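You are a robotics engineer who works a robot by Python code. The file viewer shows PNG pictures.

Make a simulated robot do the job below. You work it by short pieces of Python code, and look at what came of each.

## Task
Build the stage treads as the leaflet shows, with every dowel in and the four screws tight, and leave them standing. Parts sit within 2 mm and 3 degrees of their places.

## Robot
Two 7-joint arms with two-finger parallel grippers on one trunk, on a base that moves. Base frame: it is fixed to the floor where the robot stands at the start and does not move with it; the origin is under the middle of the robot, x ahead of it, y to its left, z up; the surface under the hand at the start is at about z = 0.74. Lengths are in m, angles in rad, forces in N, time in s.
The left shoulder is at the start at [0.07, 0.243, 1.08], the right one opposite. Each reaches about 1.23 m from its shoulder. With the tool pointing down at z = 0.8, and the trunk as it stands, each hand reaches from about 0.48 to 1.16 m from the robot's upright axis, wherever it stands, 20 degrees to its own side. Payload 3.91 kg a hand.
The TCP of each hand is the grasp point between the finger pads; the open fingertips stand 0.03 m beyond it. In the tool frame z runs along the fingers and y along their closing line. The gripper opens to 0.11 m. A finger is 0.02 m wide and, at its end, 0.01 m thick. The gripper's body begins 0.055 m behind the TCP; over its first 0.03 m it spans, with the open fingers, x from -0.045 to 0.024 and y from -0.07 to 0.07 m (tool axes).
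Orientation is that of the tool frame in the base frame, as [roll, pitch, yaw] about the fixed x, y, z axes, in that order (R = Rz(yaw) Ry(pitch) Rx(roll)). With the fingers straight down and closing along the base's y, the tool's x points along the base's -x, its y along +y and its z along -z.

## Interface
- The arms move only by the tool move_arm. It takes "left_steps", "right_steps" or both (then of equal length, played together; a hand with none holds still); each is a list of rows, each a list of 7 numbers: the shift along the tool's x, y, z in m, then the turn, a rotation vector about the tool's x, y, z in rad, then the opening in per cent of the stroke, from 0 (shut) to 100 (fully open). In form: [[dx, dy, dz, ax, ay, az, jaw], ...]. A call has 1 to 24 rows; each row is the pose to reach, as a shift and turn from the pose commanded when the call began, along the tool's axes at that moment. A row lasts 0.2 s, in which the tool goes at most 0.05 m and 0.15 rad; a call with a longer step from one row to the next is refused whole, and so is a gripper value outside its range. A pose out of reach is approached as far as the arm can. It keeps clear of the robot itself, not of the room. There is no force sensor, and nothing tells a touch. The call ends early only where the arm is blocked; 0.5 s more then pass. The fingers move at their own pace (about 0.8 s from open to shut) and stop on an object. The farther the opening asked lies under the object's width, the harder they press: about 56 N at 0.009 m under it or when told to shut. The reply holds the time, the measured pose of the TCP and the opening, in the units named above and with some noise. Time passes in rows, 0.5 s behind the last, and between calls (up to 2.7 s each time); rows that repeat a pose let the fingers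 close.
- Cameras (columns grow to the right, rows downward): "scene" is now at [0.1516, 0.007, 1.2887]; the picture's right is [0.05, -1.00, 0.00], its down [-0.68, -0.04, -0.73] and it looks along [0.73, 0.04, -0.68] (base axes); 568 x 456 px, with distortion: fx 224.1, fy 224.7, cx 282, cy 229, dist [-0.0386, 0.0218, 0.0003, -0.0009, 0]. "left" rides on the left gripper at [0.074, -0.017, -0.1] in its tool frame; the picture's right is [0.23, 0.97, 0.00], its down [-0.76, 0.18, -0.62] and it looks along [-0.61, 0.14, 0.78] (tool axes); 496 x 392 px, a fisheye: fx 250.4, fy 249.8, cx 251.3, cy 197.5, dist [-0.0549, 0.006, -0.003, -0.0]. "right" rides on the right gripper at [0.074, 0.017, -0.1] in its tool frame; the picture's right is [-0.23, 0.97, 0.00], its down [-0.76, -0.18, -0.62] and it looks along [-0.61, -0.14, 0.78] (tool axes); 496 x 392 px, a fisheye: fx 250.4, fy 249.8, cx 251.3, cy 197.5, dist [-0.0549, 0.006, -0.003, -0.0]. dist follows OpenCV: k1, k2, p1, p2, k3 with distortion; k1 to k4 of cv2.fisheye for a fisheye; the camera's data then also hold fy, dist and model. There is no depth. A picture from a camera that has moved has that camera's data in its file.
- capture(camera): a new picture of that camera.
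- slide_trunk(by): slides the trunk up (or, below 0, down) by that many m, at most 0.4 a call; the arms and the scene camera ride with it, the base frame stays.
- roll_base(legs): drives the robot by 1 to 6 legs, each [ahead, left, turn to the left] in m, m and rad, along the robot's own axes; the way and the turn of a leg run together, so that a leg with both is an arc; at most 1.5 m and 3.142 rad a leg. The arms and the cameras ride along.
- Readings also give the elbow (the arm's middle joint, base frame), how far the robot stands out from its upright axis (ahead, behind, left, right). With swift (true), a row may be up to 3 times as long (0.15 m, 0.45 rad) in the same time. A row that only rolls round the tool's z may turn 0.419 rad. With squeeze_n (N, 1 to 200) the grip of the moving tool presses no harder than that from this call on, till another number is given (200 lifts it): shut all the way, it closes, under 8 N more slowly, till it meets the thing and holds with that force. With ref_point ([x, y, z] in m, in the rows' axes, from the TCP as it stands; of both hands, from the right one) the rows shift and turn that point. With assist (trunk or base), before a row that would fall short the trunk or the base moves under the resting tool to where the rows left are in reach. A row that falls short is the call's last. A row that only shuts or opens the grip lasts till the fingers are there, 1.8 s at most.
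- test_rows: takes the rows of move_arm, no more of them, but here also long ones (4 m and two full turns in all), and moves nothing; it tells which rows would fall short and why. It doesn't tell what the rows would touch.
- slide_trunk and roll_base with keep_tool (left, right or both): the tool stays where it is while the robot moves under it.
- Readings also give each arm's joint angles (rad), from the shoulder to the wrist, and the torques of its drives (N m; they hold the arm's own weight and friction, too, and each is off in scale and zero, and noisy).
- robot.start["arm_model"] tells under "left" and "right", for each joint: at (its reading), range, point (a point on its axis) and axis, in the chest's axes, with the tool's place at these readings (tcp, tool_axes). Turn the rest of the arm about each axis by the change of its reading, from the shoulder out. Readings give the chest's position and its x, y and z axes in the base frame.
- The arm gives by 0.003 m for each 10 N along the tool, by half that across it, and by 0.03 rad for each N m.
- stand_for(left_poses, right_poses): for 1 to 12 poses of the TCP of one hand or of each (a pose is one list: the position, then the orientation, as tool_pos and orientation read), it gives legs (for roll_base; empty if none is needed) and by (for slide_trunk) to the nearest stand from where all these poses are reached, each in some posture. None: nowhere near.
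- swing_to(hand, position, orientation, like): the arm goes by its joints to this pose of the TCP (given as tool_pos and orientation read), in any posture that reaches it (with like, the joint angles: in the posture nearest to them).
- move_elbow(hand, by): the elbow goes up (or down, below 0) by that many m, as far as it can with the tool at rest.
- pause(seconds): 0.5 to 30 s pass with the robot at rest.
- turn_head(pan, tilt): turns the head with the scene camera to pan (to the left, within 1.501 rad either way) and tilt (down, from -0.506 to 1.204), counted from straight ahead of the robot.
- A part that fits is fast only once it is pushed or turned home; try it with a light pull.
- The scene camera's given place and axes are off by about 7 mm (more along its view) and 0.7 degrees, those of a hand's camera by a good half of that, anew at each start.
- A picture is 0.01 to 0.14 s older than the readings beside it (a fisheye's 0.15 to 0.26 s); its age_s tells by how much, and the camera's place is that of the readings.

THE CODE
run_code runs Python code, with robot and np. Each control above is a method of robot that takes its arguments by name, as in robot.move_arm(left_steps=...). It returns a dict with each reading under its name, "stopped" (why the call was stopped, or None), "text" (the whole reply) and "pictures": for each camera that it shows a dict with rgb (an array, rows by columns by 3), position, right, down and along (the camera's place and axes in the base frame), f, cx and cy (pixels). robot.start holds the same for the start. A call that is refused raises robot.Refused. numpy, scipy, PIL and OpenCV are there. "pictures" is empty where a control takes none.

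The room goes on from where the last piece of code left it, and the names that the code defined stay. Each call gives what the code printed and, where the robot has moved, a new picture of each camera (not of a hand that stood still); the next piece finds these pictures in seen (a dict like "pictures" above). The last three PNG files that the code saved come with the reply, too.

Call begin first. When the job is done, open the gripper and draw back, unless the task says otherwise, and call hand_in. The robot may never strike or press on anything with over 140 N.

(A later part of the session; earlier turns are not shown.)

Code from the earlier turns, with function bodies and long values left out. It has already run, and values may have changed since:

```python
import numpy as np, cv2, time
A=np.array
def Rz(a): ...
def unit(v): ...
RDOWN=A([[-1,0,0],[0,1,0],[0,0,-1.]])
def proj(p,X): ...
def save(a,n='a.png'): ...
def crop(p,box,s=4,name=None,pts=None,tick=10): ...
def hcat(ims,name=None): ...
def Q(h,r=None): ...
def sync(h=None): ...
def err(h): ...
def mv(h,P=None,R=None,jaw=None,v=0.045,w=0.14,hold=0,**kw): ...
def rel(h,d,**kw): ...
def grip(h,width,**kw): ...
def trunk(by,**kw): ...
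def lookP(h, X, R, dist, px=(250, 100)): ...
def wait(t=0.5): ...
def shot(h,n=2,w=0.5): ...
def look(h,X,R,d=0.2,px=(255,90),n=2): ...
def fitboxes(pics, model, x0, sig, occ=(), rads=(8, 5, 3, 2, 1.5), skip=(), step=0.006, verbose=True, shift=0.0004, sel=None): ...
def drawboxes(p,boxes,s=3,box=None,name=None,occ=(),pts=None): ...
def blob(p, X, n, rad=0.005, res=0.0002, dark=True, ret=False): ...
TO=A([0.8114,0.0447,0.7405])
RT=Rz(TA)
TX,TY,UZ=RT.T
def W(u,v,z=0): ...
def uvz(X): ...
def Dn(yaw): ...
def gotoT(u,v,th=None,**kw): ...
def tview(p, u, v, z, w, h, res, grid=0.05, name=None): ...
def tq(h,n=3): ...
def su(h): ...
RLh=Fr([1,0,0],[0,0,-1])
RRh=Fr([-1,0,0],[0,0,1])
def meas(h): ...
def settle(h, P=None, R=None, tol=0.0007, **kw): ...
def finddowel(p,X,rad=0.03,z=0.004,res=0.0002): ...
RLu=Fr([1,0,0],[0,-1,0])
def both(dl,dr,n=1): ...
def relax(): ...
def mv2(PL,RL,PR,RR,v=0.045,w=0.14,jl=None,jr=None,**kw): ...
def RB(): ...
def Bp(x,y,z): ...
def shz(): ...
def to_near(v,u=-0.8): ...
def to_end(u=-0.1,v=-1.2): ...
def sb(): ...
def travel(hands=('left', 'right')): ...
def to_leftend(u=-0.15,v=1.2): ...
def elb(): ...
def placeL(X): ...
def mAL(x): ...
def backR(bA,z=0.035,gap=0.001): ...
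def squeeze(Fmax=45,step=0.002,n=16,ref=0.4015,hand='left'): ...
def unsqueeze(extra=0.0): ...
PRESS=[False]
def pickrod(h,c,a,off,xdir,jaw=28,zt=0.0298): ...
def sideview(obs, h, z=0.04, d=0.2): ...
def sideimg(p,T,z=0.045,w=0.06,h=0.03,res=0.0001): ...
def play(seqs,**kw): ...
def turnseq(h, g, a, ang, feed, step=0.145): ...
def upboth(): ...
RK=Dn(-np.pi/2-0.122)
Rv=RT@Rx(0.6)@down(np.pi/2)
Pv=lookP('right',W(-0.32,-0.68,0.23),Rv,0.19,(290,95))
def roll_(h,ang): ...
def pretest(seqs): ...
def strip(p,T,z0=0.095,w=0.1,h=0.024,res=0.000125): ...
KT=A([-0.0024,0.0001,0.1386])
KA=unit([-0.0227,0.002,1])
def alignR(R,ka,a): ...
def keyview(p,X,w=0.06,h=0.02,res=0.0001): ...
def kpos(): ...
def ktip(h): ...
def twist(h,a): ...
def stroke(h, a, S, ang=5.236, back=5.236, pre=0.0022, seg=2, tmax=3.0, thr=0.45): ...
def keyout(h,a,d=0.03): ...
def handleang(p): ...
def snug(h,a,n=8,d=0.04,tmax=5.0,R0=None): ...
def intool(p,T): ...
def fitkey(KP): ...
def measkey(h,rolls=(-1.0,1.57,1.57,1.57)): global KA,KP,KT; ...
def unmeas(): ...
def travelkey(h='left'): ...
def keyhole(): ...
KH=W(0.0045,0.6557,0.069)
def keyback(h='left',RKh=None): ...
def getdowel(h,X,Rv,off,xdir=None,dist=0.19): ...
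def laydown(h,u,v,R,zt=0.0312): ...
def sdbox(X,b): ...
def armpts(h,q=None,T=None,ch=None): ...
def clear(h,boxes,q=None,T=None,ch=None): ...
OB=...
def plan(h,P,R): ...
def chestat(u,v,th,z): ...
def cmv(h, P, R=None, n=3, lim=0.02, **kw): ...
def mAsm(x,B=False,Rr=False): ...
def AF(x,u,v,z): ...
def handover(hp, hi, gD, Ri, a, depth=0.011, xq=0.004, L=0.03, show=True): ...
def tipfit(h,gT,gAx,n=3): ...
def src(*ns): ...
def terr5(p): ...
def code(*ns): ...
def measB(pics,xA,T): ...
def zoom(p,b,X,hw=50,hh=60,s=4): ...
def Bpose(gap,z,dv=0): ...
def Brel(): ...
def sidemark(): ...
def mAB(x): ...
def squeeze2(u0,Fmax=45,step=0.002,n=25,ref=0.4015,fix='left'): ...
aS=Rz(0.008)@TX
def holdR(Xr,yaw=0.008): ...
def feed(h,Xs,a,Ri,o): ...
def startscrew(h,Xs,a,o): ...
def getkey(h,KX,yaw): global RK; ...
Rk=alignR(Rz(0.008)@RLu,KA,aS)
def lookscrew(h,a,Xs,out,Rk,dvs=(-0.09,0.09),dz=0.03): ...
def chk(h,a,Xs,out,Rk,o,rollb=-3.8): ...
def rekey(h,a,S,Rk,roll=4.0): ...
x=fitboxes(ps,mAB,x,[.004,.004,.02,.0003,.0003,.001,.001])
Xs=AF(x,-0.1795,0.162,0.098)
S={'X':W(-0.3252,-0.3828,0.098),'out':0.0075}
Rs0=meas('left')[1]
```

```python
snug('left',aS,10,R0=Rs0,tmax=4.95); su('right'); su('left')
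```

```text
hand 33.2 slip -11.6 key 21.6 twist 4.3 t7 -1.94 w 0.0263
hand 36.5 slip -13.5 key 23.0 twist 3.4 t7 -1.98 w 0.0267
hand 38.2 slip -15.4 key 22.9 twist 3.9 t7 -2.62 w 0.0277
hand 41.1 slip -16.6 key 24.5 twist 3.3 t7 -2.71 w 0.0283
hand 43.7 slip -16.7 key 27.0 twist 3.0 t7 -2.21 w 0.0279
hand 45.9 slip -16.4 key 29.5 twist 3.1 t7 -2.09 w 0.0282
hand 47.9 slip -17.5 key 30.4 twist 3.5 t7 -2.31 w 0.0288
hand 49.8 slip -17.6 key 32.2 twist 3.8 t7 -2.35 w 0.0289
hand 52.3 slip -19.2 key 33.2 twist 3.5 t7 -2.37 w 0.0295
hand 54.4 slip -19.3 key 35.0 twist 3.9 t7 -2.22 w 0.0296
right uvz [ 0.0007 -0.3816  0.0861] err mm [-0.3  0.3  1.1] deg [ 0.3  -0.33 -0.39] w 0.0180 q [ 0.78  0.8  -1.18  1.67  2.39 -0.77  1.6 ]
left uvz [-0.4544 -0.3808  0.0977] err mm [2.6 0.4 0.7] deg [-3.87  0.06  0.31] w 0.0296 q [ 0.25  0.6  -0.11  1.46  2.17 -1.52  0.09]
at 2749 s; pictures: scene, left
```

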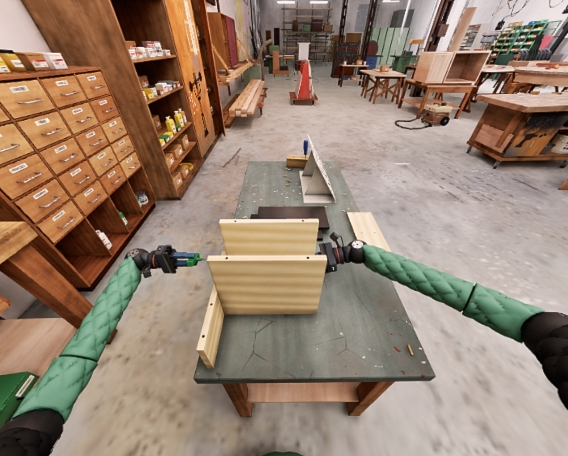

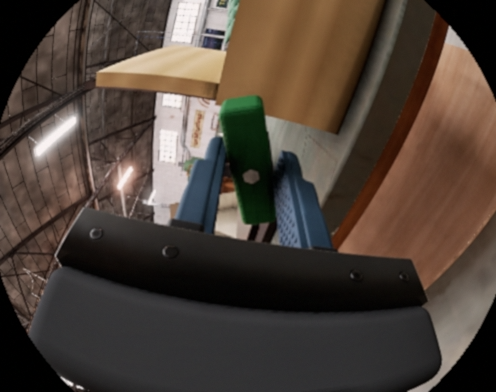

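```python
play({'left':turnseq('left',KT,aS,-0.39,0,0.07)}); su('left'); print(handleang(shot('left')),tq('left',1)[6])
PRESS[0]=False
keyout('left',aS,0.04); su('left')
q7=Q('left')[6]; roll_('left',q7-1.5); mv('left',None,Rk); ps=[]
for dv in (-0.09,0.09):
    mv('left',Xs-aS*0.03+TY*dv-UZ*0.035-Rk@KT,Rk); ps.append(shot('left',3))
x=fitboxes(ps,mAB,x,[.004,.004,.02,.0005,.0005,.003,.002]); Xs=AF(x,-0.1795,0.162,0.098); print(x,uvz(Xs),handleang(ps[0]))
hcat([crop(p,np.r_[proj(p,X)[0]-12,proj(p,X)[0]+12],14) for p in ps for X in (Xs,AF(x,-0.1795,0,0.098))],'a.png')
grip('right',0.05); rel('right',TX*0.08+UZ*0.03,v=0.02); xAB=x; xA=x[:3]
```

```text
left uvz [-0.4547 -0.3807  0.0983] err mm [2.3 0.5 1.7] deg [0.59 0.32 0.03] w 0.0222 q [ 0.26  0.65 -0.17  1.46  2.22 -1.48  0.38]
-3.4259291182923506 -1.22
left uvz [-0.4948 -0.3815  0.0968] err mm [2.2 0.  0.2] deg [-0.09  0.41  0.25] w 0.0211 q [ 0.26  0.68 -0.16  1.41  2.26 -1.53  0.44]
n 711 med|r| 0.19 inl 0.96 shifts mm [-0.1 -0.2 -0.4  0.1  0.2 -0.5]
[-0.1392 -0.5433  0.0023  0.0003 -0.0001 -0.0013  0.0004] [-0.319  -0.3817  0.098 ] -3.0085149830335354
at 2760 s; pictures: scene, right, left, a.png
```

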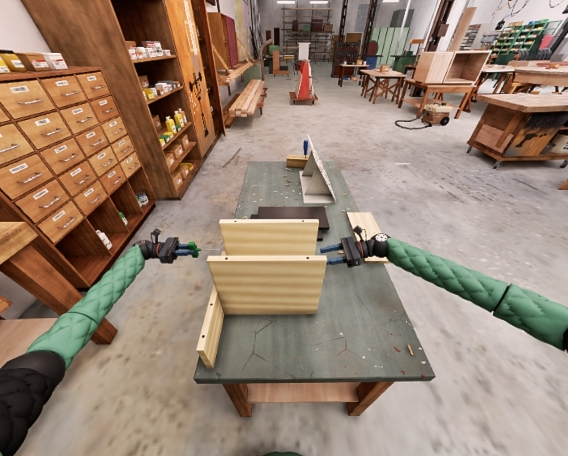

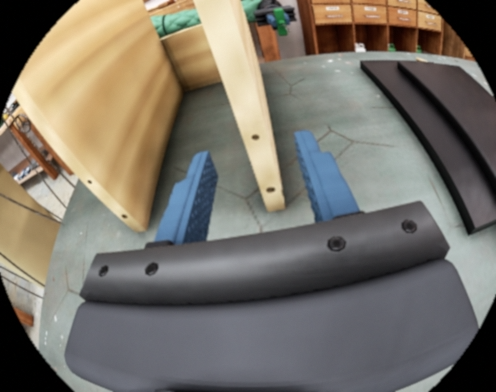

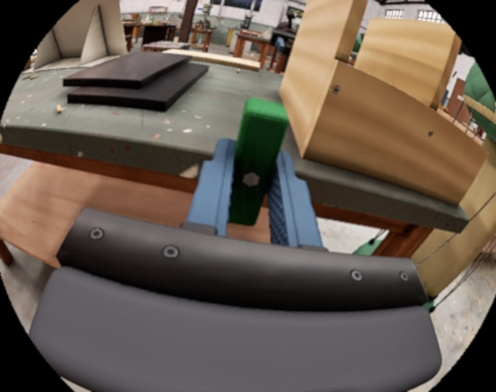

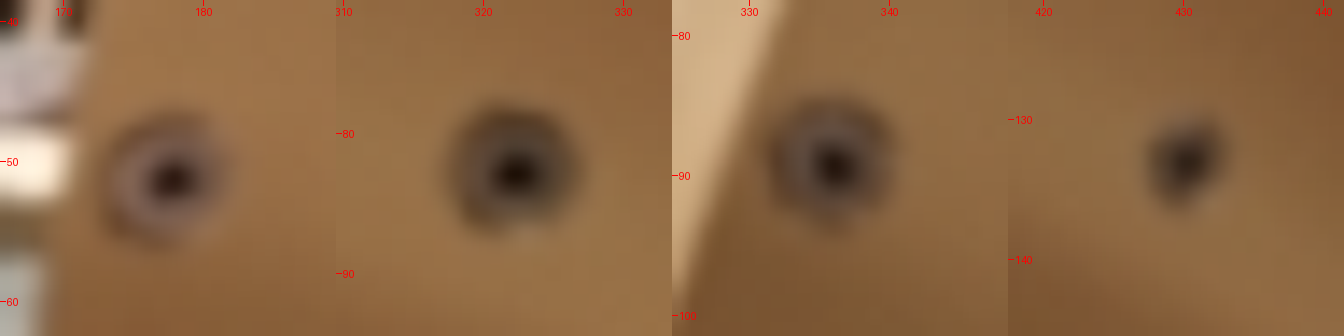

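```python
OB['A'],OB['L'],OB['B']=mAsm(xA,B=True)
mv('right',W(0.2,-0.52,0.24),RRh,jaw=100); mv('right',W(0.18,-0.6,0.38),Dn(np.pi/2))
mv('left',W(-0.55,-0.5,0.15),RLu); mv('left',W(-0.53,-0.66,0.23))
gotoT(-0.1,-1.275,keep_tool='both'); trunk(1.28-shz(),keep_tool='both')
mv('left',W(-0.345,-0.68,0.23),RLu); mv('right',W(-0.05,-0.72,0.38),Rv); mv('right',Pv+0.075*TX,Rv)
measkey('left').save('a.png')
unmeas(); travelkey(); to_near(0.45); sb(); trunk(-0.08)
Rr=alignR(RK,KA,-UZ); mv('left',W(-0.1,0.66,0.36),Rr); mv('left',W(-0.055,0.657,0.10)-Rr@KT,Rr); w4=shot('left',3)
print(uvz(blob(w4,KH,UZ,0.004))); tview(w4,0.004,0.657,0.069,0.06,0.06,0.00015,0.01,'b.png');
```

```text
key n 36 res mm 0.26 ends [0.1386 0.1372 0.1372 0.1372] bias [0.0005 0.0037]
KT [ 0.0031 -0.0002  0.1372] KA [ 0.0284 -0.0006  0.9996]
hands z 0.5823 0.5150000000000001
elbows [-0.81 -0.93  0.63] [ 0.62 -0.97  0.65] [0.66, 0.27, 0.801, 0.808]
base uv [-0.802  0.45 ] th 0.017 shz 1.417
[0.0054 0.6557 0.069 ]
at 2832 s; pictures: scene, right, left, a.png, b.png
```

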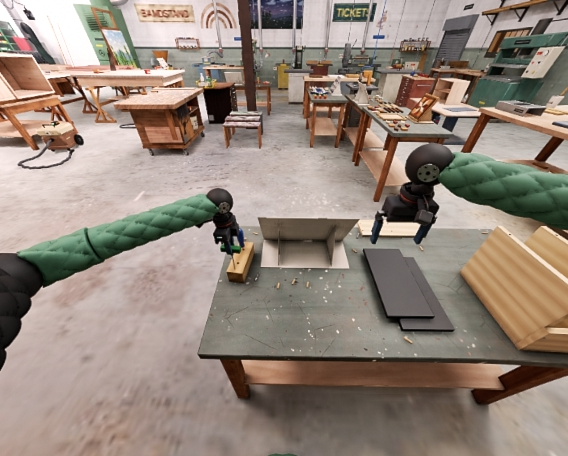

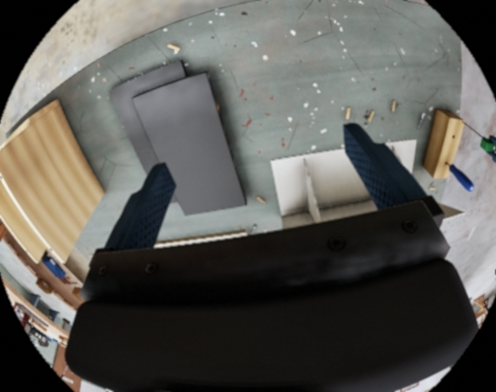

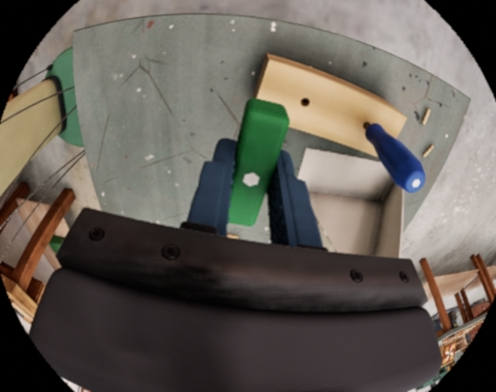

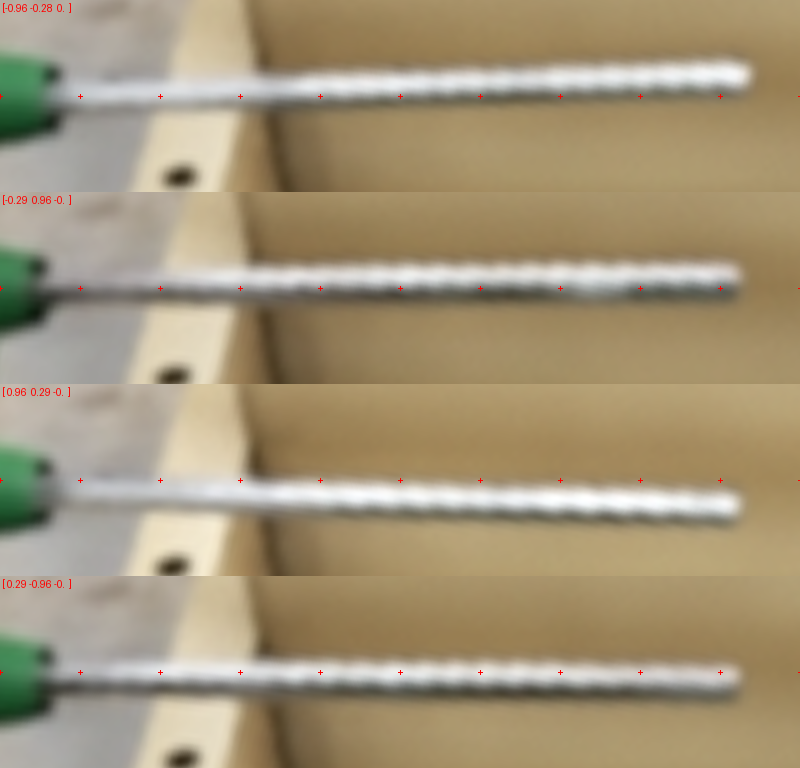

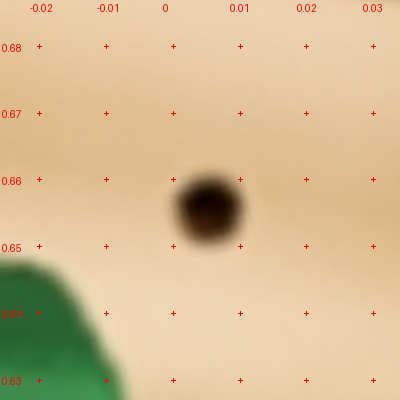

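```python
KH=W(0.005,0.6557,0.069)
keyback(); w5=shot('left'); print(uvz(blob(w5,W(0.005,0.657,0.1358),UZ,0.005,dark=False)))
mv('left',W(-0.1,0.6,0.3),Dn(0),jaw=40)
mv('left',lookP('left',W(-0.025,0.575,0.004),Dn(0),0.26,(250,100))); s2=shot('left',3); su('left')
hcat([tview(s2,-0.025,0.575,0.004,0.08,0.06,0.00015,0.01),tview(s2,0,0.55,0.004,0.3,0.3,0.0006,0.05)],'a.png');
```

```text
tip [0.0041 0.6543 0.0076]
left uvz [0.0035 0.6572 0.1454] err mm [-0.4  0.8  1.2] deg [-0.37 -0.48 -0.17] w 0.0208 q [ 1.08  0.7  -1.34  1.6   1.21 -1.45 -0.82]
[0.0005 0.6571 0.1358]
left uvz [-0.0219  0.5775  0.1551] err mm [-1.  -0.1  2.4] deg [-0.43 -0.4   0.12] w 0.0440 q [ 1.    0.6  -1.24  1.66  1.1  -1.58  0.97]
at 2852 s; pictures: scene, left, a.png
```

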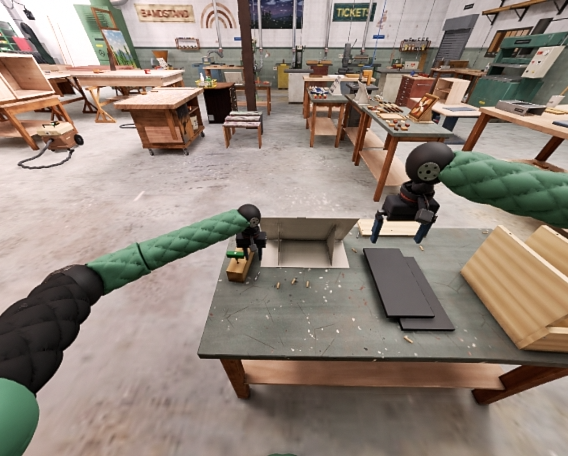

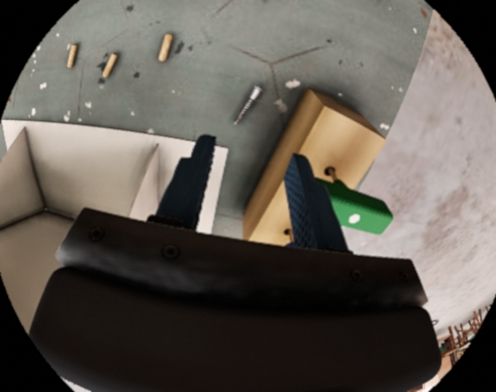

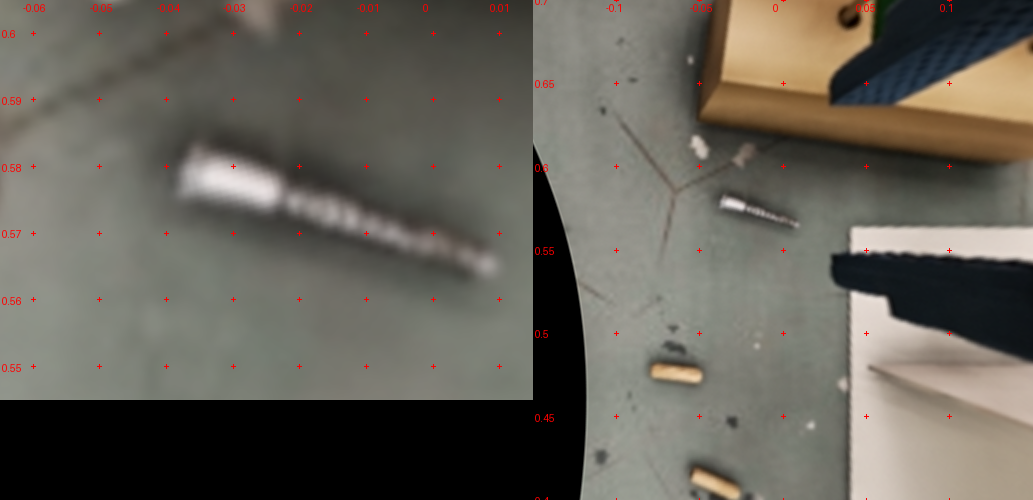

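```python
hd,tp=W(-0.0375,0.5793,0.005),W(0.0098,0.565,0.003); a=tp-hd; a[2]=0; a=unit(a)
OBk={'table':OB['table'],'block':(W(0.048,0.65,0.0345),RT@Rz(-0.125),A([0.19,0.066,0.069])),'key':(W(0.002,0.657,0.11),RT@Rz(-0.1),A([0.022,0.08,0.054])),'drv':(W(0.085,0.645,0.13),RT,A([0.035,0.035,0.14])),'leaf':(W(0.145,0.3525,0.13),RT,A([0.21,0.425,0.26]))}
th=0.72; z_=a*np.sin(th)-UZ*np.cos(th); x_=-a*np.cos(th)-UZ*np.sin(th); Rt=np.c_[x_,np.cross(z_,x_),z_]
Gp=hd+a*0.011; Gp[2]=TO[2]+0.0005; Pt=Gp-Rt@A([0.0095,0,0.03])
print(uvz(Pt),clear('left',OBk,T=(Pt,Rt)))
mv('left',W(-0.13,0.6,0.16),jaw=19); mv('left',Pt-z_*0.05+UZ*0.02,Rt); settle('left',Pt+UZ*0.014); su('left'); print(clear('left',OBk))
p=shot('left',2); hcat([crop(p,(200,90,310,200),5,pts=proj(p,[hd,tp])),drawboxes(s2,[OBk['block'],OBk['key']],2,box=(180,40,440,260))],'a.png');
```

```text
[-0.0391  0.5798  0.0293] {'upper': ('table', 0.296), 'fore': ('leaf', 0.042), 'wrist': ('block', 0.047), 'body': ('block', 0.008), 'cam': ('table', 0.036)}
left uvz [-0.04    0.5787  0.042 ] err mm [-0.9 -1.1 -1.3] deg [ 0.07 -0.14  0.13] w 0.0208 q [ 0.76  0.72 -1.32  1.8   0.32 -0.93  1.  ]
{'upper': ('table', 0.337), 'fore': ('key', 0.114), 'wrist': ('block', 0.056), 'body': ('key', 0.012), 'cam': ('table', 0.048)}
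at 2858 s; pictures: scene, left, a.png
```

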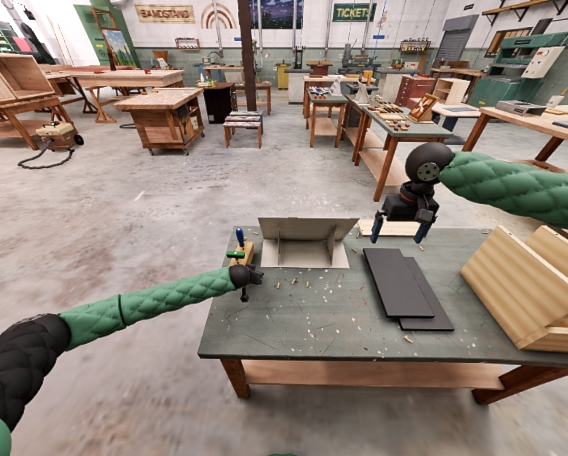

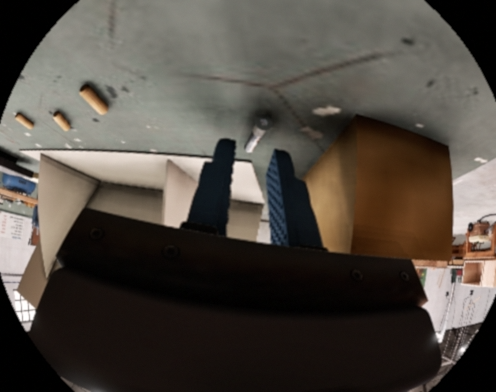

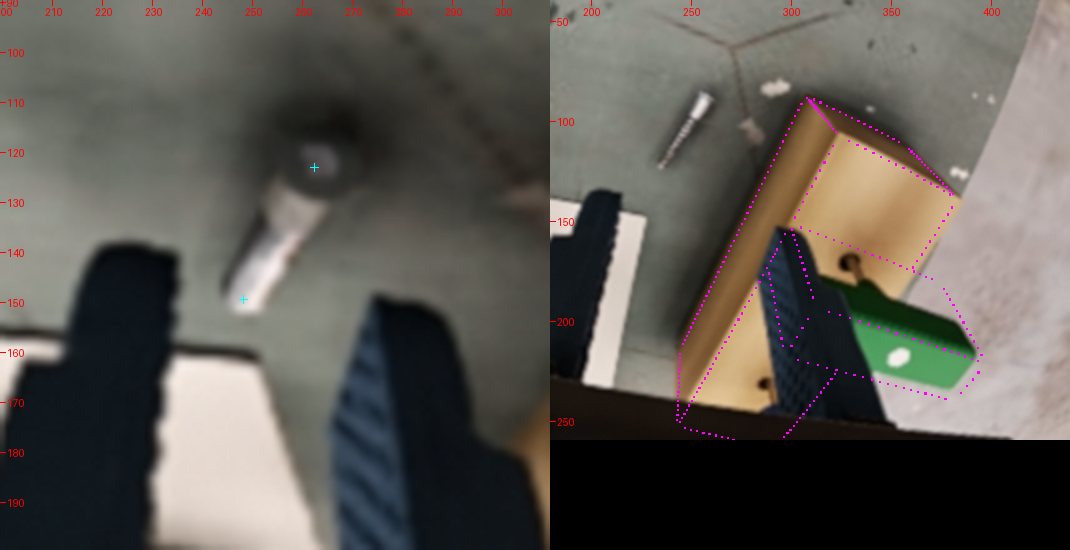

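```python
Pt2=Pt-a*0.002+UZ*0.001
mv('left',Pt2+UZ*0.001+TY*0.001,v=0.004,hold=1); su('left'); grip('left',0); su('left')
rel('left',-a*0.02+UZ*0.001,v=0.005); rel('left',-a*0.1,v=0.012); su('left'); grip('left',0.021); rel('left',UZ*0.05-a*0.02,v=0.01)
mv('left',W(-0.16,0.6,0.12),Dn(0),jaw=60)
s3=look('left',W(-0.13,0.607,0.004),Dn(0),0.18,(250,95),3); su('left')
tview(s3,-0.13,0.607,0.004,0.09,0.06,0.00012,0.01,'a.png');
```

```text
left uvz [-0.042   0.5807  0.0297] err mm [-1.  -0.6 -1.6] deg [ 0.07 -0.14  0.13] w 0.0208 q [ 0.75  0.72 -1.32  1.78  0.3  -0.92  1.  ]
left uvz [-0.0426  0.5811  0.0314] err mm [-1.6 -0.3  0.1] deg [ 0.05 -0.07  0.15] w 0.0048 q [ 0.75  0.72 -1.32  1.78  0.3  -0.92  1.  ]
left uvz [-0.1558  0.6163  0.031 ] err mm [ 0.   0.3 -1.3] deg [ 0.15 -0.04  0.28] w 0.0048 q [ 0.63  0.86 -1.32  2.01  0.17 -0.96  1.1 ]
left uvz [-0.0999  0.615   0.0733] err mm [ 0.8 -0.3 -3.6] deg [-0.32 -0.17  0.29] w 0.0663 q [ 0.86  0.7  -1.25  1.78  1.01 -1.5   1.  ]
at 2869 s; pictures: scene, left, a.png
```

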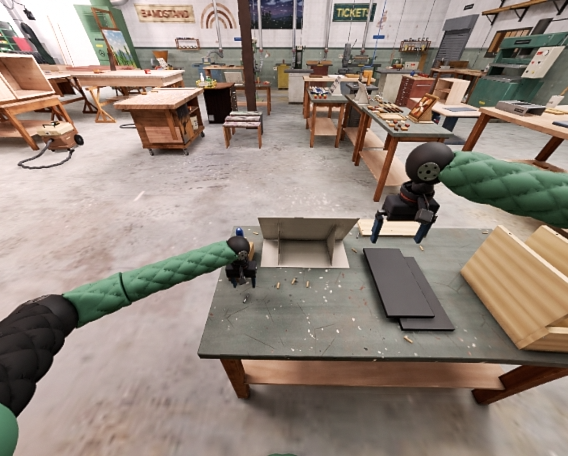

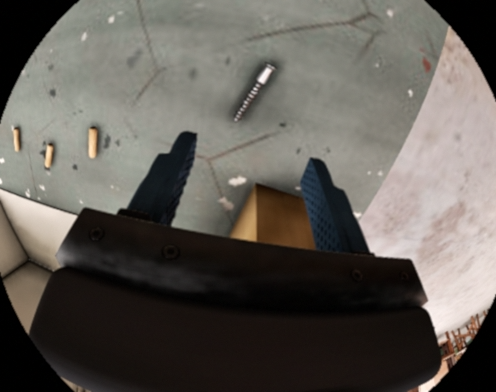

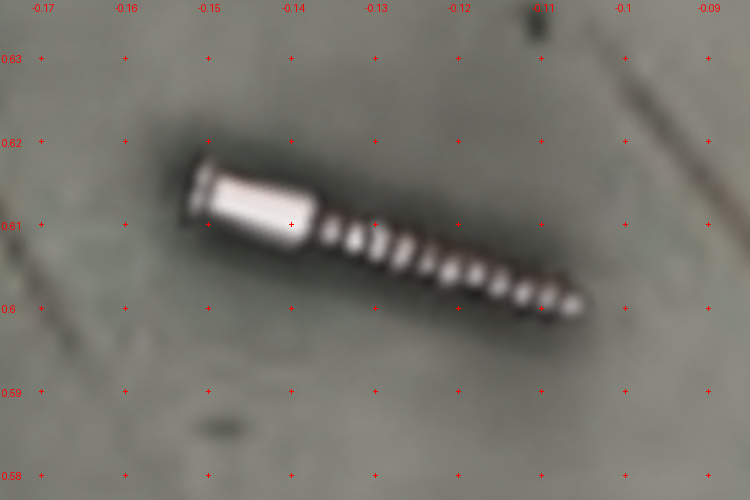

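```python
hd,tp=W(-0.1522,0.6145,0.005),W(-0.1045,0.6003,0.003)
gHl=pickrod('left',hd,hd-tp,-0.03,-TX); mv('left',W(-0.2,0.65,0.3)); mv('left',Bp(0.6,0.3,0.37),RB()@RDOWN)
def getdowel(h,X,Rv,off,xdir=None,dist=0.19,px=(250,90)):
    p=look(h,W(*uvz(X)[:2],0.004),Rv,dist,px); f=finddowel(p,X)
    if f is None: save(p['rgb']); raise RuntimeError('no dowel')
    c,a,d=f; print('dowel',uvz(c),(a@RT).round(2),d); return pickrod(h,c,a,off,Rv[:,0] if xdir is None else xdir)
mv('right',W(-0.15,0.33,0.3),Dn(0),jaw=100)
gD=getdowel('right',W(-0.057,0.35),Dn(0),0.004,px=(250,145)); su('right'); print(clear('right',OBk))
mv('right',W(-0.2,0.25,0.3))
```

```text
left uvz [-0.1247  0.6062  0.0303] err mm [-1.2  0.3  0.5] deg [-0.   -0.12 -0.33] w 0.0054 q [ 0.84  0.7  -1.33  1.77  0.97 -1.43  0.74]
held [0.0298 0.0001 0.0247] w 0.0054
dowel [-0.0564  0.3483  0.004 ] [-0.98  0.2   0.  ] [0.0304 0.0086]
right uvz [-0.0598  0.349   0.0303] err mm [ 0.4 -0.1  0.5] deg [ 0.09  0.27 -0.02] w 0.0060 q [ 1.08  0.59 -1.59  1.61  1.14 -1.3   1.29]
held [-0.0039 -0.001   0.0258] w 0.006
right uvz [-0.0585  0.3498  0.1012] err mm [1.8 0.7 1.4] deg [-0.03  0.3   0.09] w 0.0060 q [ 1.14  0.63 -1.56  1.7   1.19 -1.38  1.32]
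{'upper': ('table', 0.33), 'fore': ('leaf', 0.062), 'wrist': ('leaf', 0.05), 'body': ('leaf', 0.04), 'cam': ('leaf', 0.146)}
at 2893 s; pictures: scene, right, left
```

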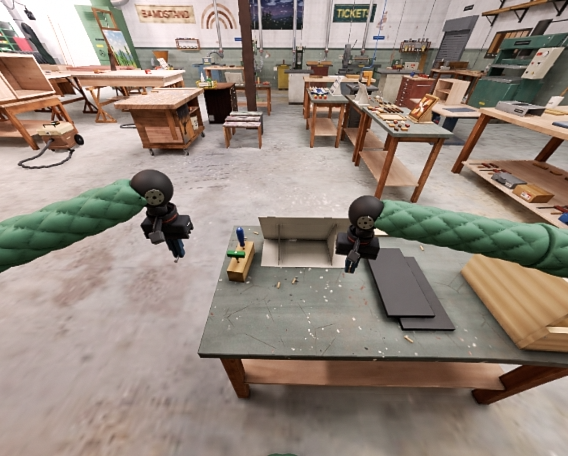

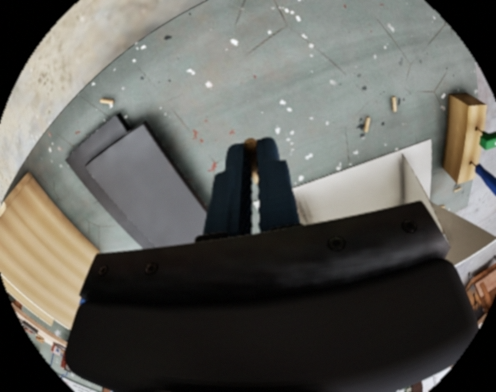

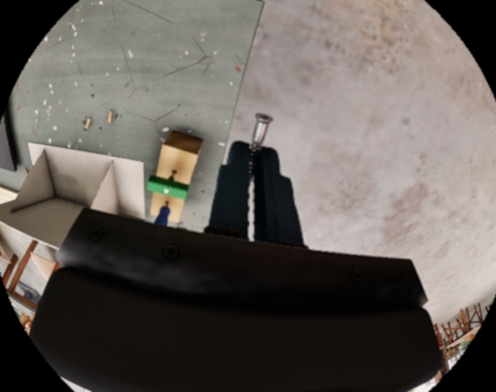

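```python
travel(); to_end(-0.1,-1.24); sb()
mv2(W(-0.42,-0.62,0.42),Dn(np.pi/2),W(0.2,-0.62,0.42),Dn(np.pi/2)); trunk(1.31-shz(),keep_tool='both')
laydown('right',0.2,-0.62,Dn(np.pi)); mv('right',W(0.25,-0.6,0.25),jaw=100)
mv('left',W(-0.13,-0.69,0.38),Dn(np.pi/2+0.8)); mv('left',W(-0.13,-0.69,0.25),Dn(np.pi)); su('left'); print(clear('left',OB))
plan('left',W(-0.13,-0.69,0.031),Dn(np.pi))
```

```text
base uv [-0.095 -1.243] th 1.589 shz 1.421
left uvz [-0.1295 -0.6908  0.2481] err mm [ 0.5 -0.8 -1.9] deg [ 0.03 -0.06 -0.09] w 0.0054 q [ 0.91  0.55 -1.15  2.22  1.12 -1.92  3.02]
{'upper': ('L', 0.254), 'fore': ('A', 0.153), 'wrist': ('A', 0.121), 'body': ('A', 0.07), 'cam': ('A', 0.118)}
q [ 0.71  0.56 -1.3   1.99  0.83 -1.63  2.85] e 0.0000 {'upper': ('L', 0.254), 'fore': ('L', 0.043), 'wrist': ('A', 0.09), 'body': ('A', 0.066), 'cam': ('A', 0.096)}
at 2940 s; pictures: scene, right, left
```

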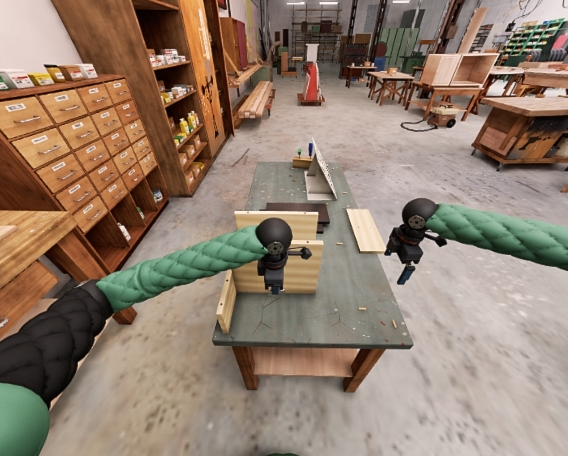

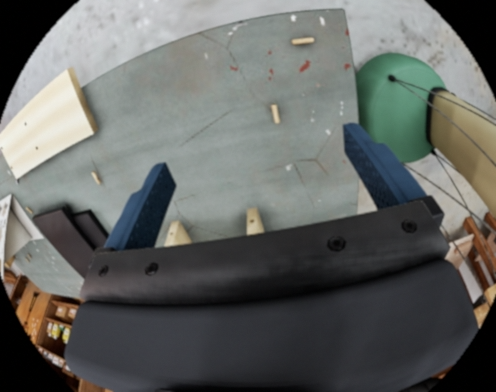

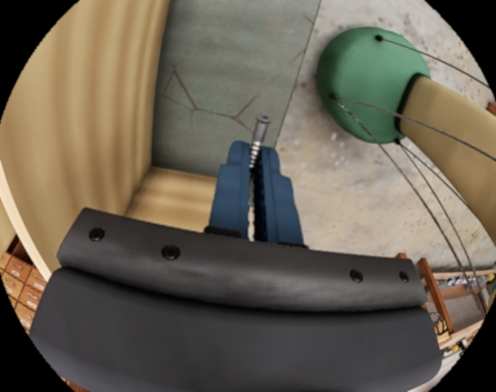

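```python
cmv('left',W(-0.12,-0.68,0.05),Dn(np.pi-0.1)); mv('left',W(-0.12,-0.68,0.0315),v=0.004); print(clear('left',OB)); grip('left',0.022); rel('left',UZ*0.02,v=0.008); rel('left',UZ*0.2); mv('left',W(-0.2,-0.68,0.33),Dn(np.pi/2),jaw=0)
mv('left',W(-0.45,-0.62,0.33)); mv('left',W(-0.46,-0.58,0.2),RLh); mv('left',W(-0.43,-0.545,0.1),RLu)
def Rtilt(a,t): 
    z_=a*np.cos(t)-UZ*np.sin(t); x_=a*np.sin(t)+UZ*np.cos(t); return np.c_[x_,np.cross(z_,x_),z_]
p=look('right',W(0.2,-0.62,0.004),Dn(np.pi),0.18,(250,100),3); c,a,d=finddowel(p,W(0.2,-0.62)); a=a*np.sign(-a@TX); print(uvz(c),a@RT,d)
Rt=Rtilt(a,0.56); Pt=c-a*0.015+a*0.0075; Pt[2]=TO[2]+0.0003; Pt=Pt-Rt@A([-0.01,0,0.03]); print(uvz(Pt)); plan('right',Pt,Rt)
mv('right',Pt+UZ*0.08,Rt,jaw=28); su('right'); print(clear('right',OB))
```

```text
left clear {'fore': ('L', 0.054), 'body': ('A', 0.053)} q [ 0.76  0.55 -1.32  2.    0.86 -1.66  2.79]
{'upper': ('L', 0.243), 'fore': ('L', 0.04), 'wrist': ('A', 0.079), 'body': ('A', 0.051), 'cam': ('A', 0.093)}
[ 0.1959 -0.6201  0.004 ] [-1.      0.0002  0.    ] [0.0313 0.0089]
[ 0.2235 -0.6201  0.0247]
q [ 1.51  1.01 -2.44  1.7   0.06  0.64 -2.36] e 0.0000 {'upper': ('table', 0.505), 'fore': ('table', 0.088), 'wrist': ('table', 0.046), 'body': ('table', 0.016), 'cam': ('table', 0.123)}
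right uvz [ 0.223  -0.6204  0.1048] err mm [-0.5 -0.3  0.1] deg [ 0.02  0.24 -0.01] w 0.0309 q [ 1.65  1.13 -2.41  1.85 -0.17  0.62 -2.11]
{'upper': ('table', 0.546), 'fore': ('table', 0.166), 'wrist': ('table', 0.125), 'body': ('table', 0.096), 'cam': ('table', 0.203)}
at 2967 s; pictures: scene, right, left
```

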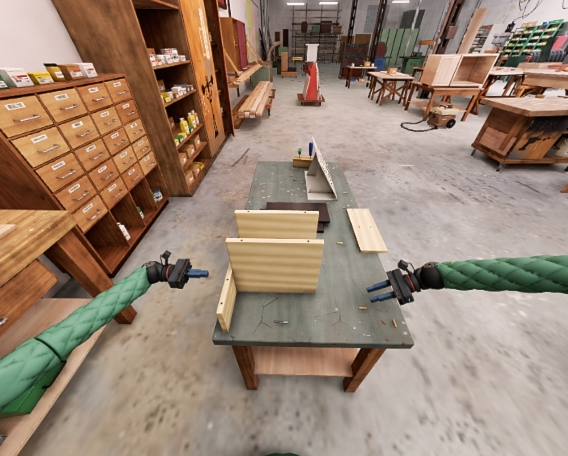

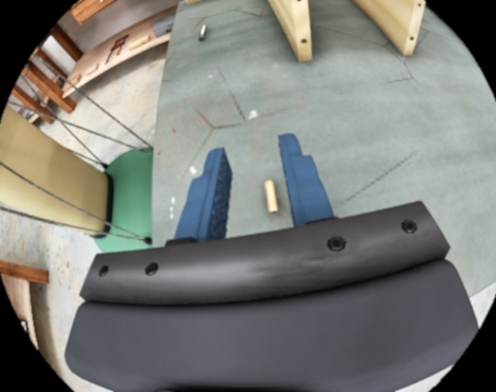

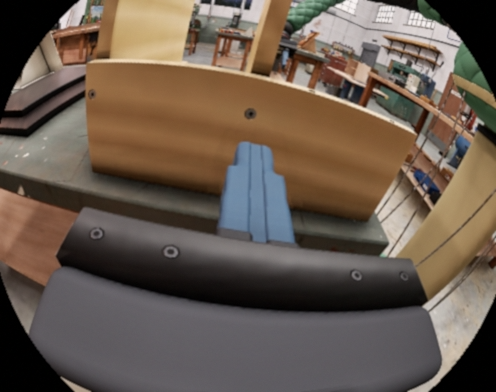

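```python
def pickt2(h,c,a,Pt,Rt):
    settle(h,Pt+UZ*0.012,Rt); p=shot(h,2); f=finddowel(p,c)
    if f is not None: print('recheck',((f[0]-c)@RT*1000).round(1))
    mv(h,Pt,v=0.004,hold=1); e=meas(h)[0]-Pt
    if np.linalg.norm(e)>0.0009: rel(h,-e*0.8,hold=1)
    grip(h,0); su(h); T=meas(h); tip=T[1].T@(c+a*0.015-T[0]); ax=T[1].T@a
    rel(h,UZ*0.02,v=0.006); rel(h,UZ*0.04); print(tip,ax); return tip,ax
gT,gAx=pickt2('right',c,a,Pt,Rt)
t,ax,im=tipfit('right',gT,gAx); im.save('a.png'); su('right')
```

```text
recheck [ 1.6 -0.9  0. ]
right uvz [ 0.2222 -0.6202  0.0244] err mm [-0.9 -0.5  0.6] deg [-0.02  0.24 -0.3 ] w 0.0058 q [ 1.34  1.11 -2.16  1.73 -0.24  0.64 -2.13]
[ 0.0043 -0.0003  0.0464] [ 0.5268 -0.0031  0.85  ]
rod n [16] med 0.07 d mm [-1.02 -0.75 -0.  ] dr 0.00 shift [-0. -0. -0.]
tip [ 0.0034 -0.0007  0.0459] [0.5267 0.0008 0.85  ]
right uvz [ 0.2242 -0.6206  0.0863] err mm [ 1.1 -0.9  2.5] deg [-0.02  0.24 -0.3 ] w 0.0058 q [ 1.42  1.17 -2.17  1.81 -0.32  0.64 -2.02]
at 2973 s; pictures: scene, right, a.png
```

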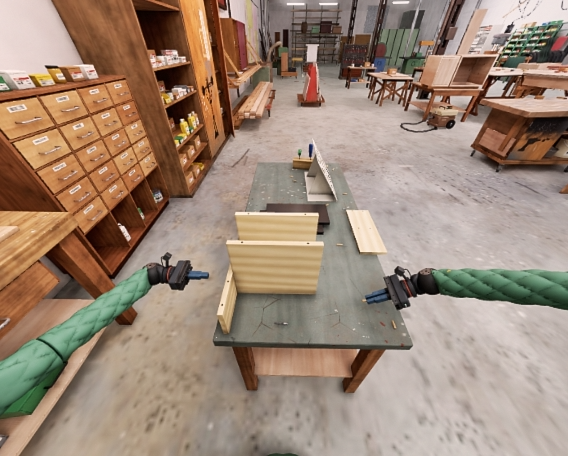

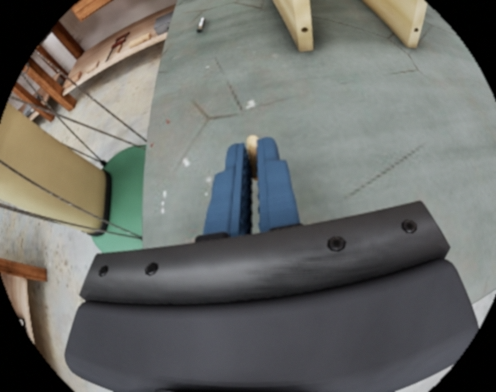

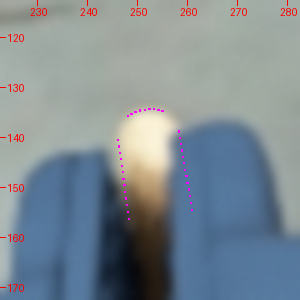

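```python
gT=gT-gAx*0.0013; gT[1]=-0.0006
def aimH(vl,Rn):
    global xA,xAB,H8
    ax=Rz(xA[2])@TX; H8=AF(xA,0.1615,vl,0.035); pics=[]
    for d in (A([0.05,0.025,0.02]),A([0.04,-0.025,0.01]),A([0.02,0,0])):
        mv('right',H8+RT@d-Rn@gT,Rn); pics.append(shot('right',3))
    XL=AF(xA,-0.1795,vl,0.04); mv('left',XL-TX*0.07+UZ*0.01,RLu); pl=shot('left',2)
    xAB=fitboxes(pics+[pl],mAB,xAB,[.004,.004,.02,.0005,.0005,.003,.002]); xA=xAB[:3]; print(xAB); H8=AF(xA,0.1615,vl,0.035)
    bl=[blob(p,H8,TX,0.0045) for p in pics]; bu=[blob(p,H8+UZ*0.063,TX,0.003) for p in pics]; print([((b-H8)@RT*1000).round(1) for b in bl],[((b-H8)@RT*1000).round(1) for b in bu])
    d_=bl[-1]-bu[-1]; H8=bl[-1]
    XL=AF(xA,-0.1795,vl,0.04); settle('left',XL-TX*0.037); mv('left',XL-TX*0.0305,v=0.003,hold=1)
    mv('right',H8+TX*0.005-Rn@gT,Rn,v=0.005)
    for i in range(3):
        p=shot('right',2); P,R=p['T']; e=(P+R@gT-(blob(p,H8-d_,TX,0.003)+d_))@RT; print((e*1000).round(1))
        if np.hypot(e[1],e[2])<0.0005: break
        rel('right',-RT@A([0,e[1],e[2]])*0.9,hold=1)
    crop(p,(215,100,290,160),6,name='a.png'); su('right'); su('left')
Rn=alignR(Rtilt(-TX,0.56),gAx,-Rz(xA[2])@TX); aimH(0.0,Rn)
```

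```text
n 648 med|r| 0.31 inl 0.80 shifts mm [-0.1 -0.   0.2  0.3 -0.4  0.2  0.   0.3  0.1 -0.1  0.1 -0.5]
[-0.1384 -0.5441 -0.0013  0.0001  0.0009  0.0003  0.0031]
[array([-0. ,  0. ,  0.6]), array([-0. , -0.2, -0.7]), array([ 0. ,  0.1, -0.5])] [array([ 0. , -0.8, 63.8]), array([-0. , -0.8, 63. ]), array([ 0. , -0.7, 63.1])]
[ 7.5 -0.5  1.6]
[ 6.3  0.2 -0.1]
right uvz [ 0.0695 -0.5434  0.0552] err mm [ 1.  -0.2  1.3] deg [-0.02 -0.17 -0.15] w 0.0058 q [ 1.35  0.88 -2.09  1.7  -0.26  0.49 -1.94]
left uvz [-0.3489 -0.5421  0.0384] err mm [-0.4  1.8 -1.6] deg [ 0.11 -0.25  0.29] w 0.0000 q [ 0.37  0.73 -0.71  1.41  2.49 -1.21  1.29]
at 2987 s; pictures: scene, right, left, a.png
```

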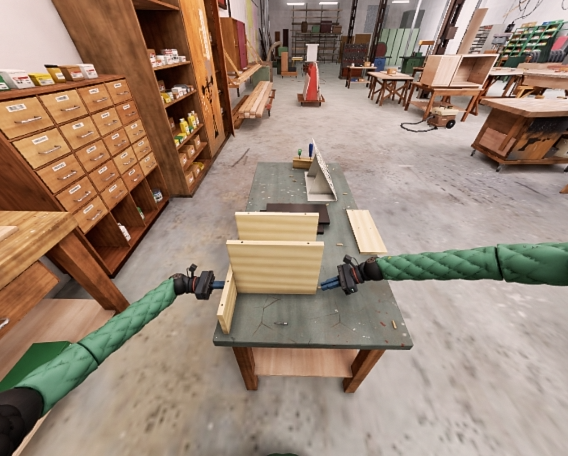

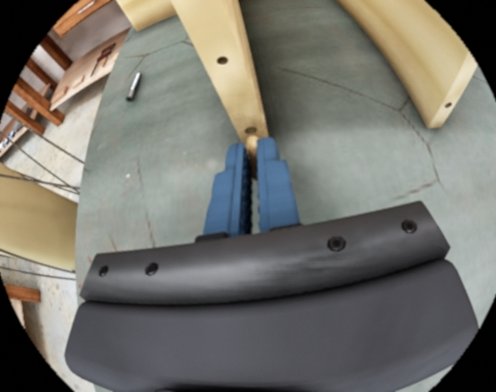

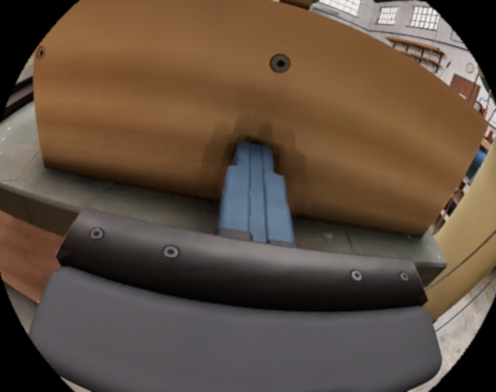

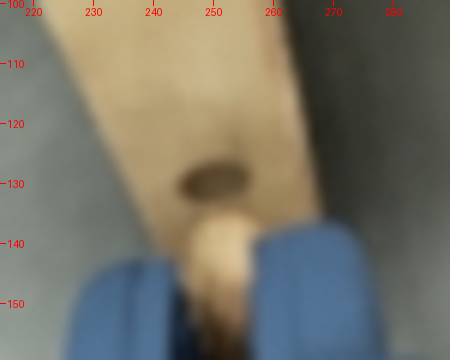

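```python
def pushH(dmax=0.0095,n=14):
    ims=[]; ul0=uvz(meas('left')[0])[0]; dl=0; PRESS[0]=True
    for i in range(n):
        both(TX*dl,-TX*0.002); wait(); P,R=meas('right'); ul=uvz(meas('left')[0])[0]; d=(P+R@gT-H8)@RT*1000; e=err('right')[0]@RT; dl=np.clip(ul0-0.0005-ul,0,0.002)
        print('tip',d.round(1),'err',e.round(1),'left %.1f'%((ul-ul0)*1000))
        if i in (2,4,6): ims.append(crop(shot('right',1,0),(225,115,280,160),6))
        if (d[0]>-3.2 and e[0]>5.5) or e[0]>11 or d[0]-min(0,(ul-ul0)*1000)<-dmax*1000: break
    ims.append(crop(shot('right',1,0),(225,115,280,160),6)); hcat(ims,'a.png')
pushH()
```

```text
tip [ 5.   0.1 -0.3] err [ 1.5 -1.1  0.7] left -0.0
tip [ 1.9  1.6 -0.3] err [1.2 0.5 1.5] left -0.1
tip [ 0.3  1.7 -0.4] err [0.7 1.8 1.4] left -0.1
tip [-2.7 -0.6  0.8] err [ 0.8 -1.   2. ] left 0.0
tip [-2.7  1.6  0.1] err [ 2.1 -0.4  2.2] left 0.1
tip [-4.6  0.   0.2] err [ 2.5 -1.3  2. ] left 0.1
tip [-5.2  0.1 -0.2] err [ 4.4 -0.6  1.8] left 0.1
tip [-5.7  0.3 -0.1] err [5.2 0.2 1.8] left 0.1
tip [-6.2  1.4 -0.8] err [6.1 0.9 0.9] left -0.0
tip [-8.7  1.9 -0.9] err [5.6 0.8 1. ] left 0.1
tip [-9.3  1.3 -0.4] err [6.6 0.5 1.4] left -0.3
tip [-9.8  1.4 -0.4] err [8.1 0.5 1.4] left -0.4
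tip [-11.8   0.7  -0.7] err [ 9.2 -0.9  2. ] left -2.2
at 3000 s; pictures: scene, right, left, a.png
```

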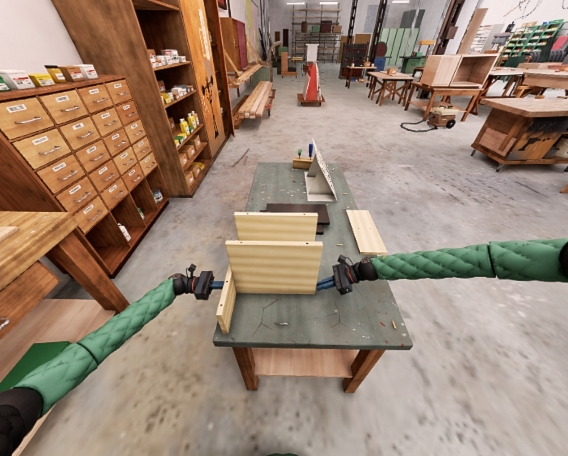

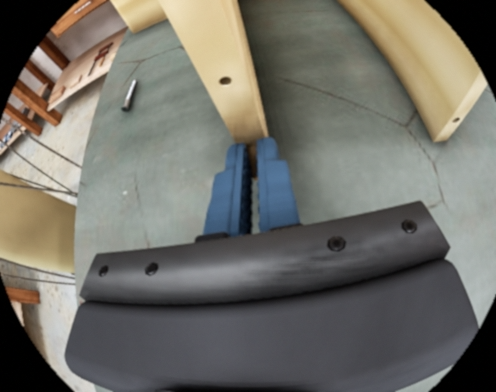

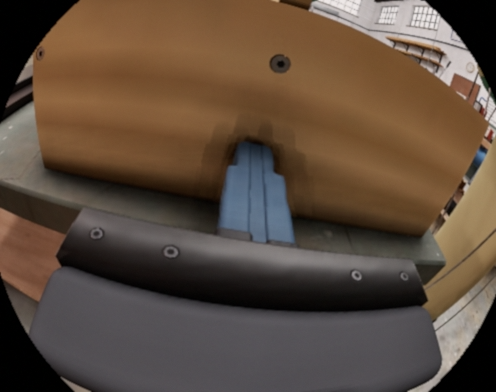

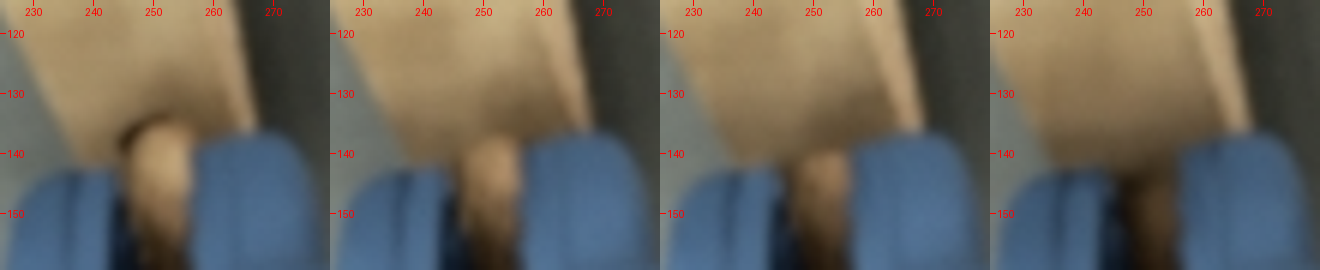

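```python
RP=Rtilt(-TX,0.33)
def homeH(vl):
    global H8
    unsqueeze(); PRESS[0]=False; grip('right',0.025); rel('right',TX*0.03,v=0.008); grip('right',0)
    ul=uvz(meas('left')[0])[0]; XL=AF(xA,-0.1795,vl,0.04); H8=H8+TX*np.clip(ul+0.03-uvz(XL)[0],-0.002,0.002)*0
    mv('right',H8+TX*0.04+UZ*0.002-RP@A([0,0,0.03]),RP); p=shot('right',2)
    settle('right',H8+TX*0.027-RP@A([0,0,0.03]),RP); su('right')
    squeeze2(ul,Fmax=48,step=0.0025,n=24,ref=0.03+0.341+0.03*np.cos(0.33)+0.004*np.tan(0.33))
    unsqueeze(); PRESS[0]=False; rel('right',TX*0.03+UZ*0.015,v=0.01); q=shot('right',3)
    hcat([crop(k,np.r_[proj(k,H8+TX*0.01)[0]-25,proj(k,H8+TX*0.01)[0]+25],8,pts=proj(k,[H8+TX*s for s in (0,0.01,0.02)])) for k in (p,q)],'a.png')
homeH(0.0)
```

```text
right uvz [ 0.0777 -0.5437  0.0441] err mm [-0.8  0.6 -0.2] deg [-0.18 -0.04 -0.05] w 0.0001 q [ 1.14  0.91 -1.87  1.61 -0.1   0.68 -2.16]
gap 25.9 F 1 u 0.1 | gap 23.9 F 1 u 0.1 | gap 21.1 F 1 u 0.1 | gap 19.4 F 0 u 0.0 | gap 19.2 F 1 u 0.1 | gap 19.1 F 0 u 0.0 | gap 20.3 F 1 u -1.2 | gap 18.9 F 7 u -1.8 | gap 17.9 F 9 u -1.8 | gap 16.7 F 10 u -1.9 | gap 15.6 F 14 u -1.9 | gap 14.3 F 18 u -1.9 | gap 12.8 F 22 u -1.9 | gap 11.9 F 26 u -1.9 | gap 10.9 F 30 u -1.9 | gap 8.6 F 34 u -1.2 | gap 8.6 F 36 u -1.3 | gap 8.3 F 39 u -1.4 | gap 8.4 F 44 u -1.5 | gap 8.0 F 48 u -1.8 | STOPPED: stopped in row 1 (right hand): the arm was blocked; the commanded pose is now the measured one
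Traceback (most recent call last):
  File "code195", line 8, in homeH
    squeeze2(ul,Fmax=48,step=0.0025,n=24,ref=0.03+0.341+0.03*np.cos(0.33)+0.004*np.tan(0.33))
    ~~~~~~~~^^^^^^^^^^^^^^^^^^^^^^^^^^^^^^^^^^^^^^^^^^^^^^^^^^^^^^^^^^^^^^^^^^^^^^^^^^^^^^^^^
  File "code156", line 9, in squeeze2
    if fix=='left': both(TX*d,-TX*step)
                    ~~~~^^^^^^^^^^^^^^^
  File "code58", line 3, in both
    return play({'left':[(CMD['left'][0]+A(dl)*k/n,CMD['left'][1],JAW['left']) for k in range(1,n+1)],'right':[(CMD['right'][0]+A(dr)*k/n,CMD['right'][1],JAW['right']) for k in range(1,n+1)]})
  File "code87", line 14, in play
    if r['stopped']: raise RuntimeError('stopped')
                     ^^^^^^^^^^^^^^^^^^^^^^^^^^^^^
RuntimeError: stopped
at 3029 s; pictures: scene, right, left
```

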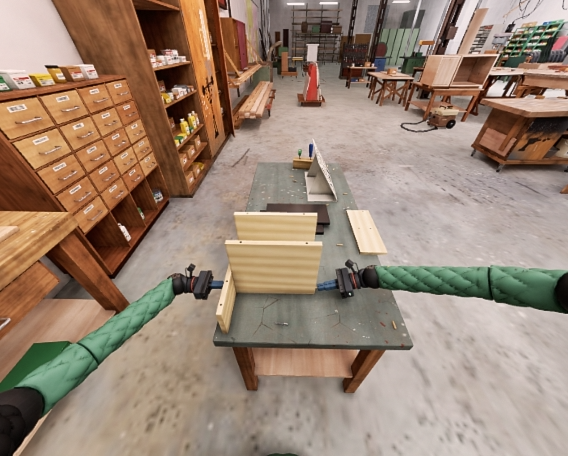

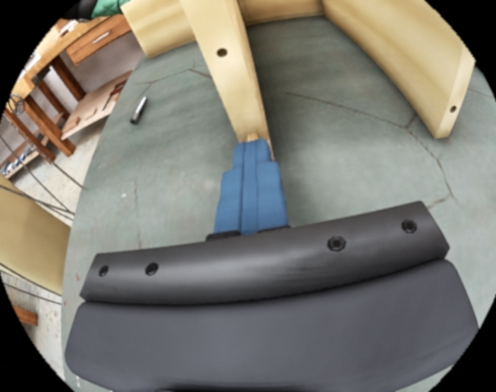

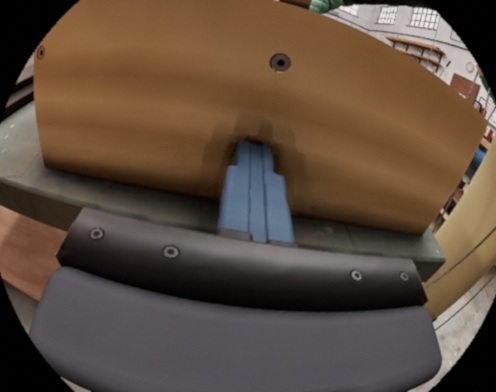

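```python
wait(); sync(); PRESS[0]=False; su('left'); su('right')
both(-TX*0.03,TX*0.03+UZ*0.015,3); pics=[shot('right',3)]
mv('right',W(0.1,-0.47,0.08),Rn); pics.append(shot('right',3)); pl=shot('left',2)
xAB=fitboxes(pics+[pl],mAB,xAB,[.02,.01,.03,.0005,.0005,.003,.002],rads=(14,8,5,3,2,1.5)); xA=xAB[:3]; print(xAB); H8=AF(xA,0.1615,0,0.035)
hcat([crop(k,np.r_[proj(k,H8+TX*0.01)[0]-25,proj(k,H8+TX*0.01)[0]+25],8,pts=proj(k,[H8+TX*s for s in (0,0.01,0.02)])) for k in pics]+[drawboxes(pics[1],mAB(xAB),2,box=(50,0,400,200))],'a.png');
```

```text
left uvz [-0.3546 -0.5408  0.0391] err mm [0. 0. 0.] deg [0. 0. 0.] w 0.0000 q [ 0.36  0.73 -0.7   1.4   2.48 -1.21  1.29]
right uvz [ 0.0547 -0.5423  0.0447] err mm [0. 0. 0.] deg [0. 0. 0.] w 0.0001 q [ 1.14  0.88 -1.87  1.62 -0.12  0.62 -2.12]
n 532 med|r| 0.17 inl 0.90 shifts mm [ 0.  -0.   0.2 -0.1  0.  -0.   0.   0.   0.2]
[-0.1449 -0.5417 -0.0004 -0.0002  0.0009 -0.003   0.004 ]
at 3034 s; pictures: scene, right, left, a.png
```

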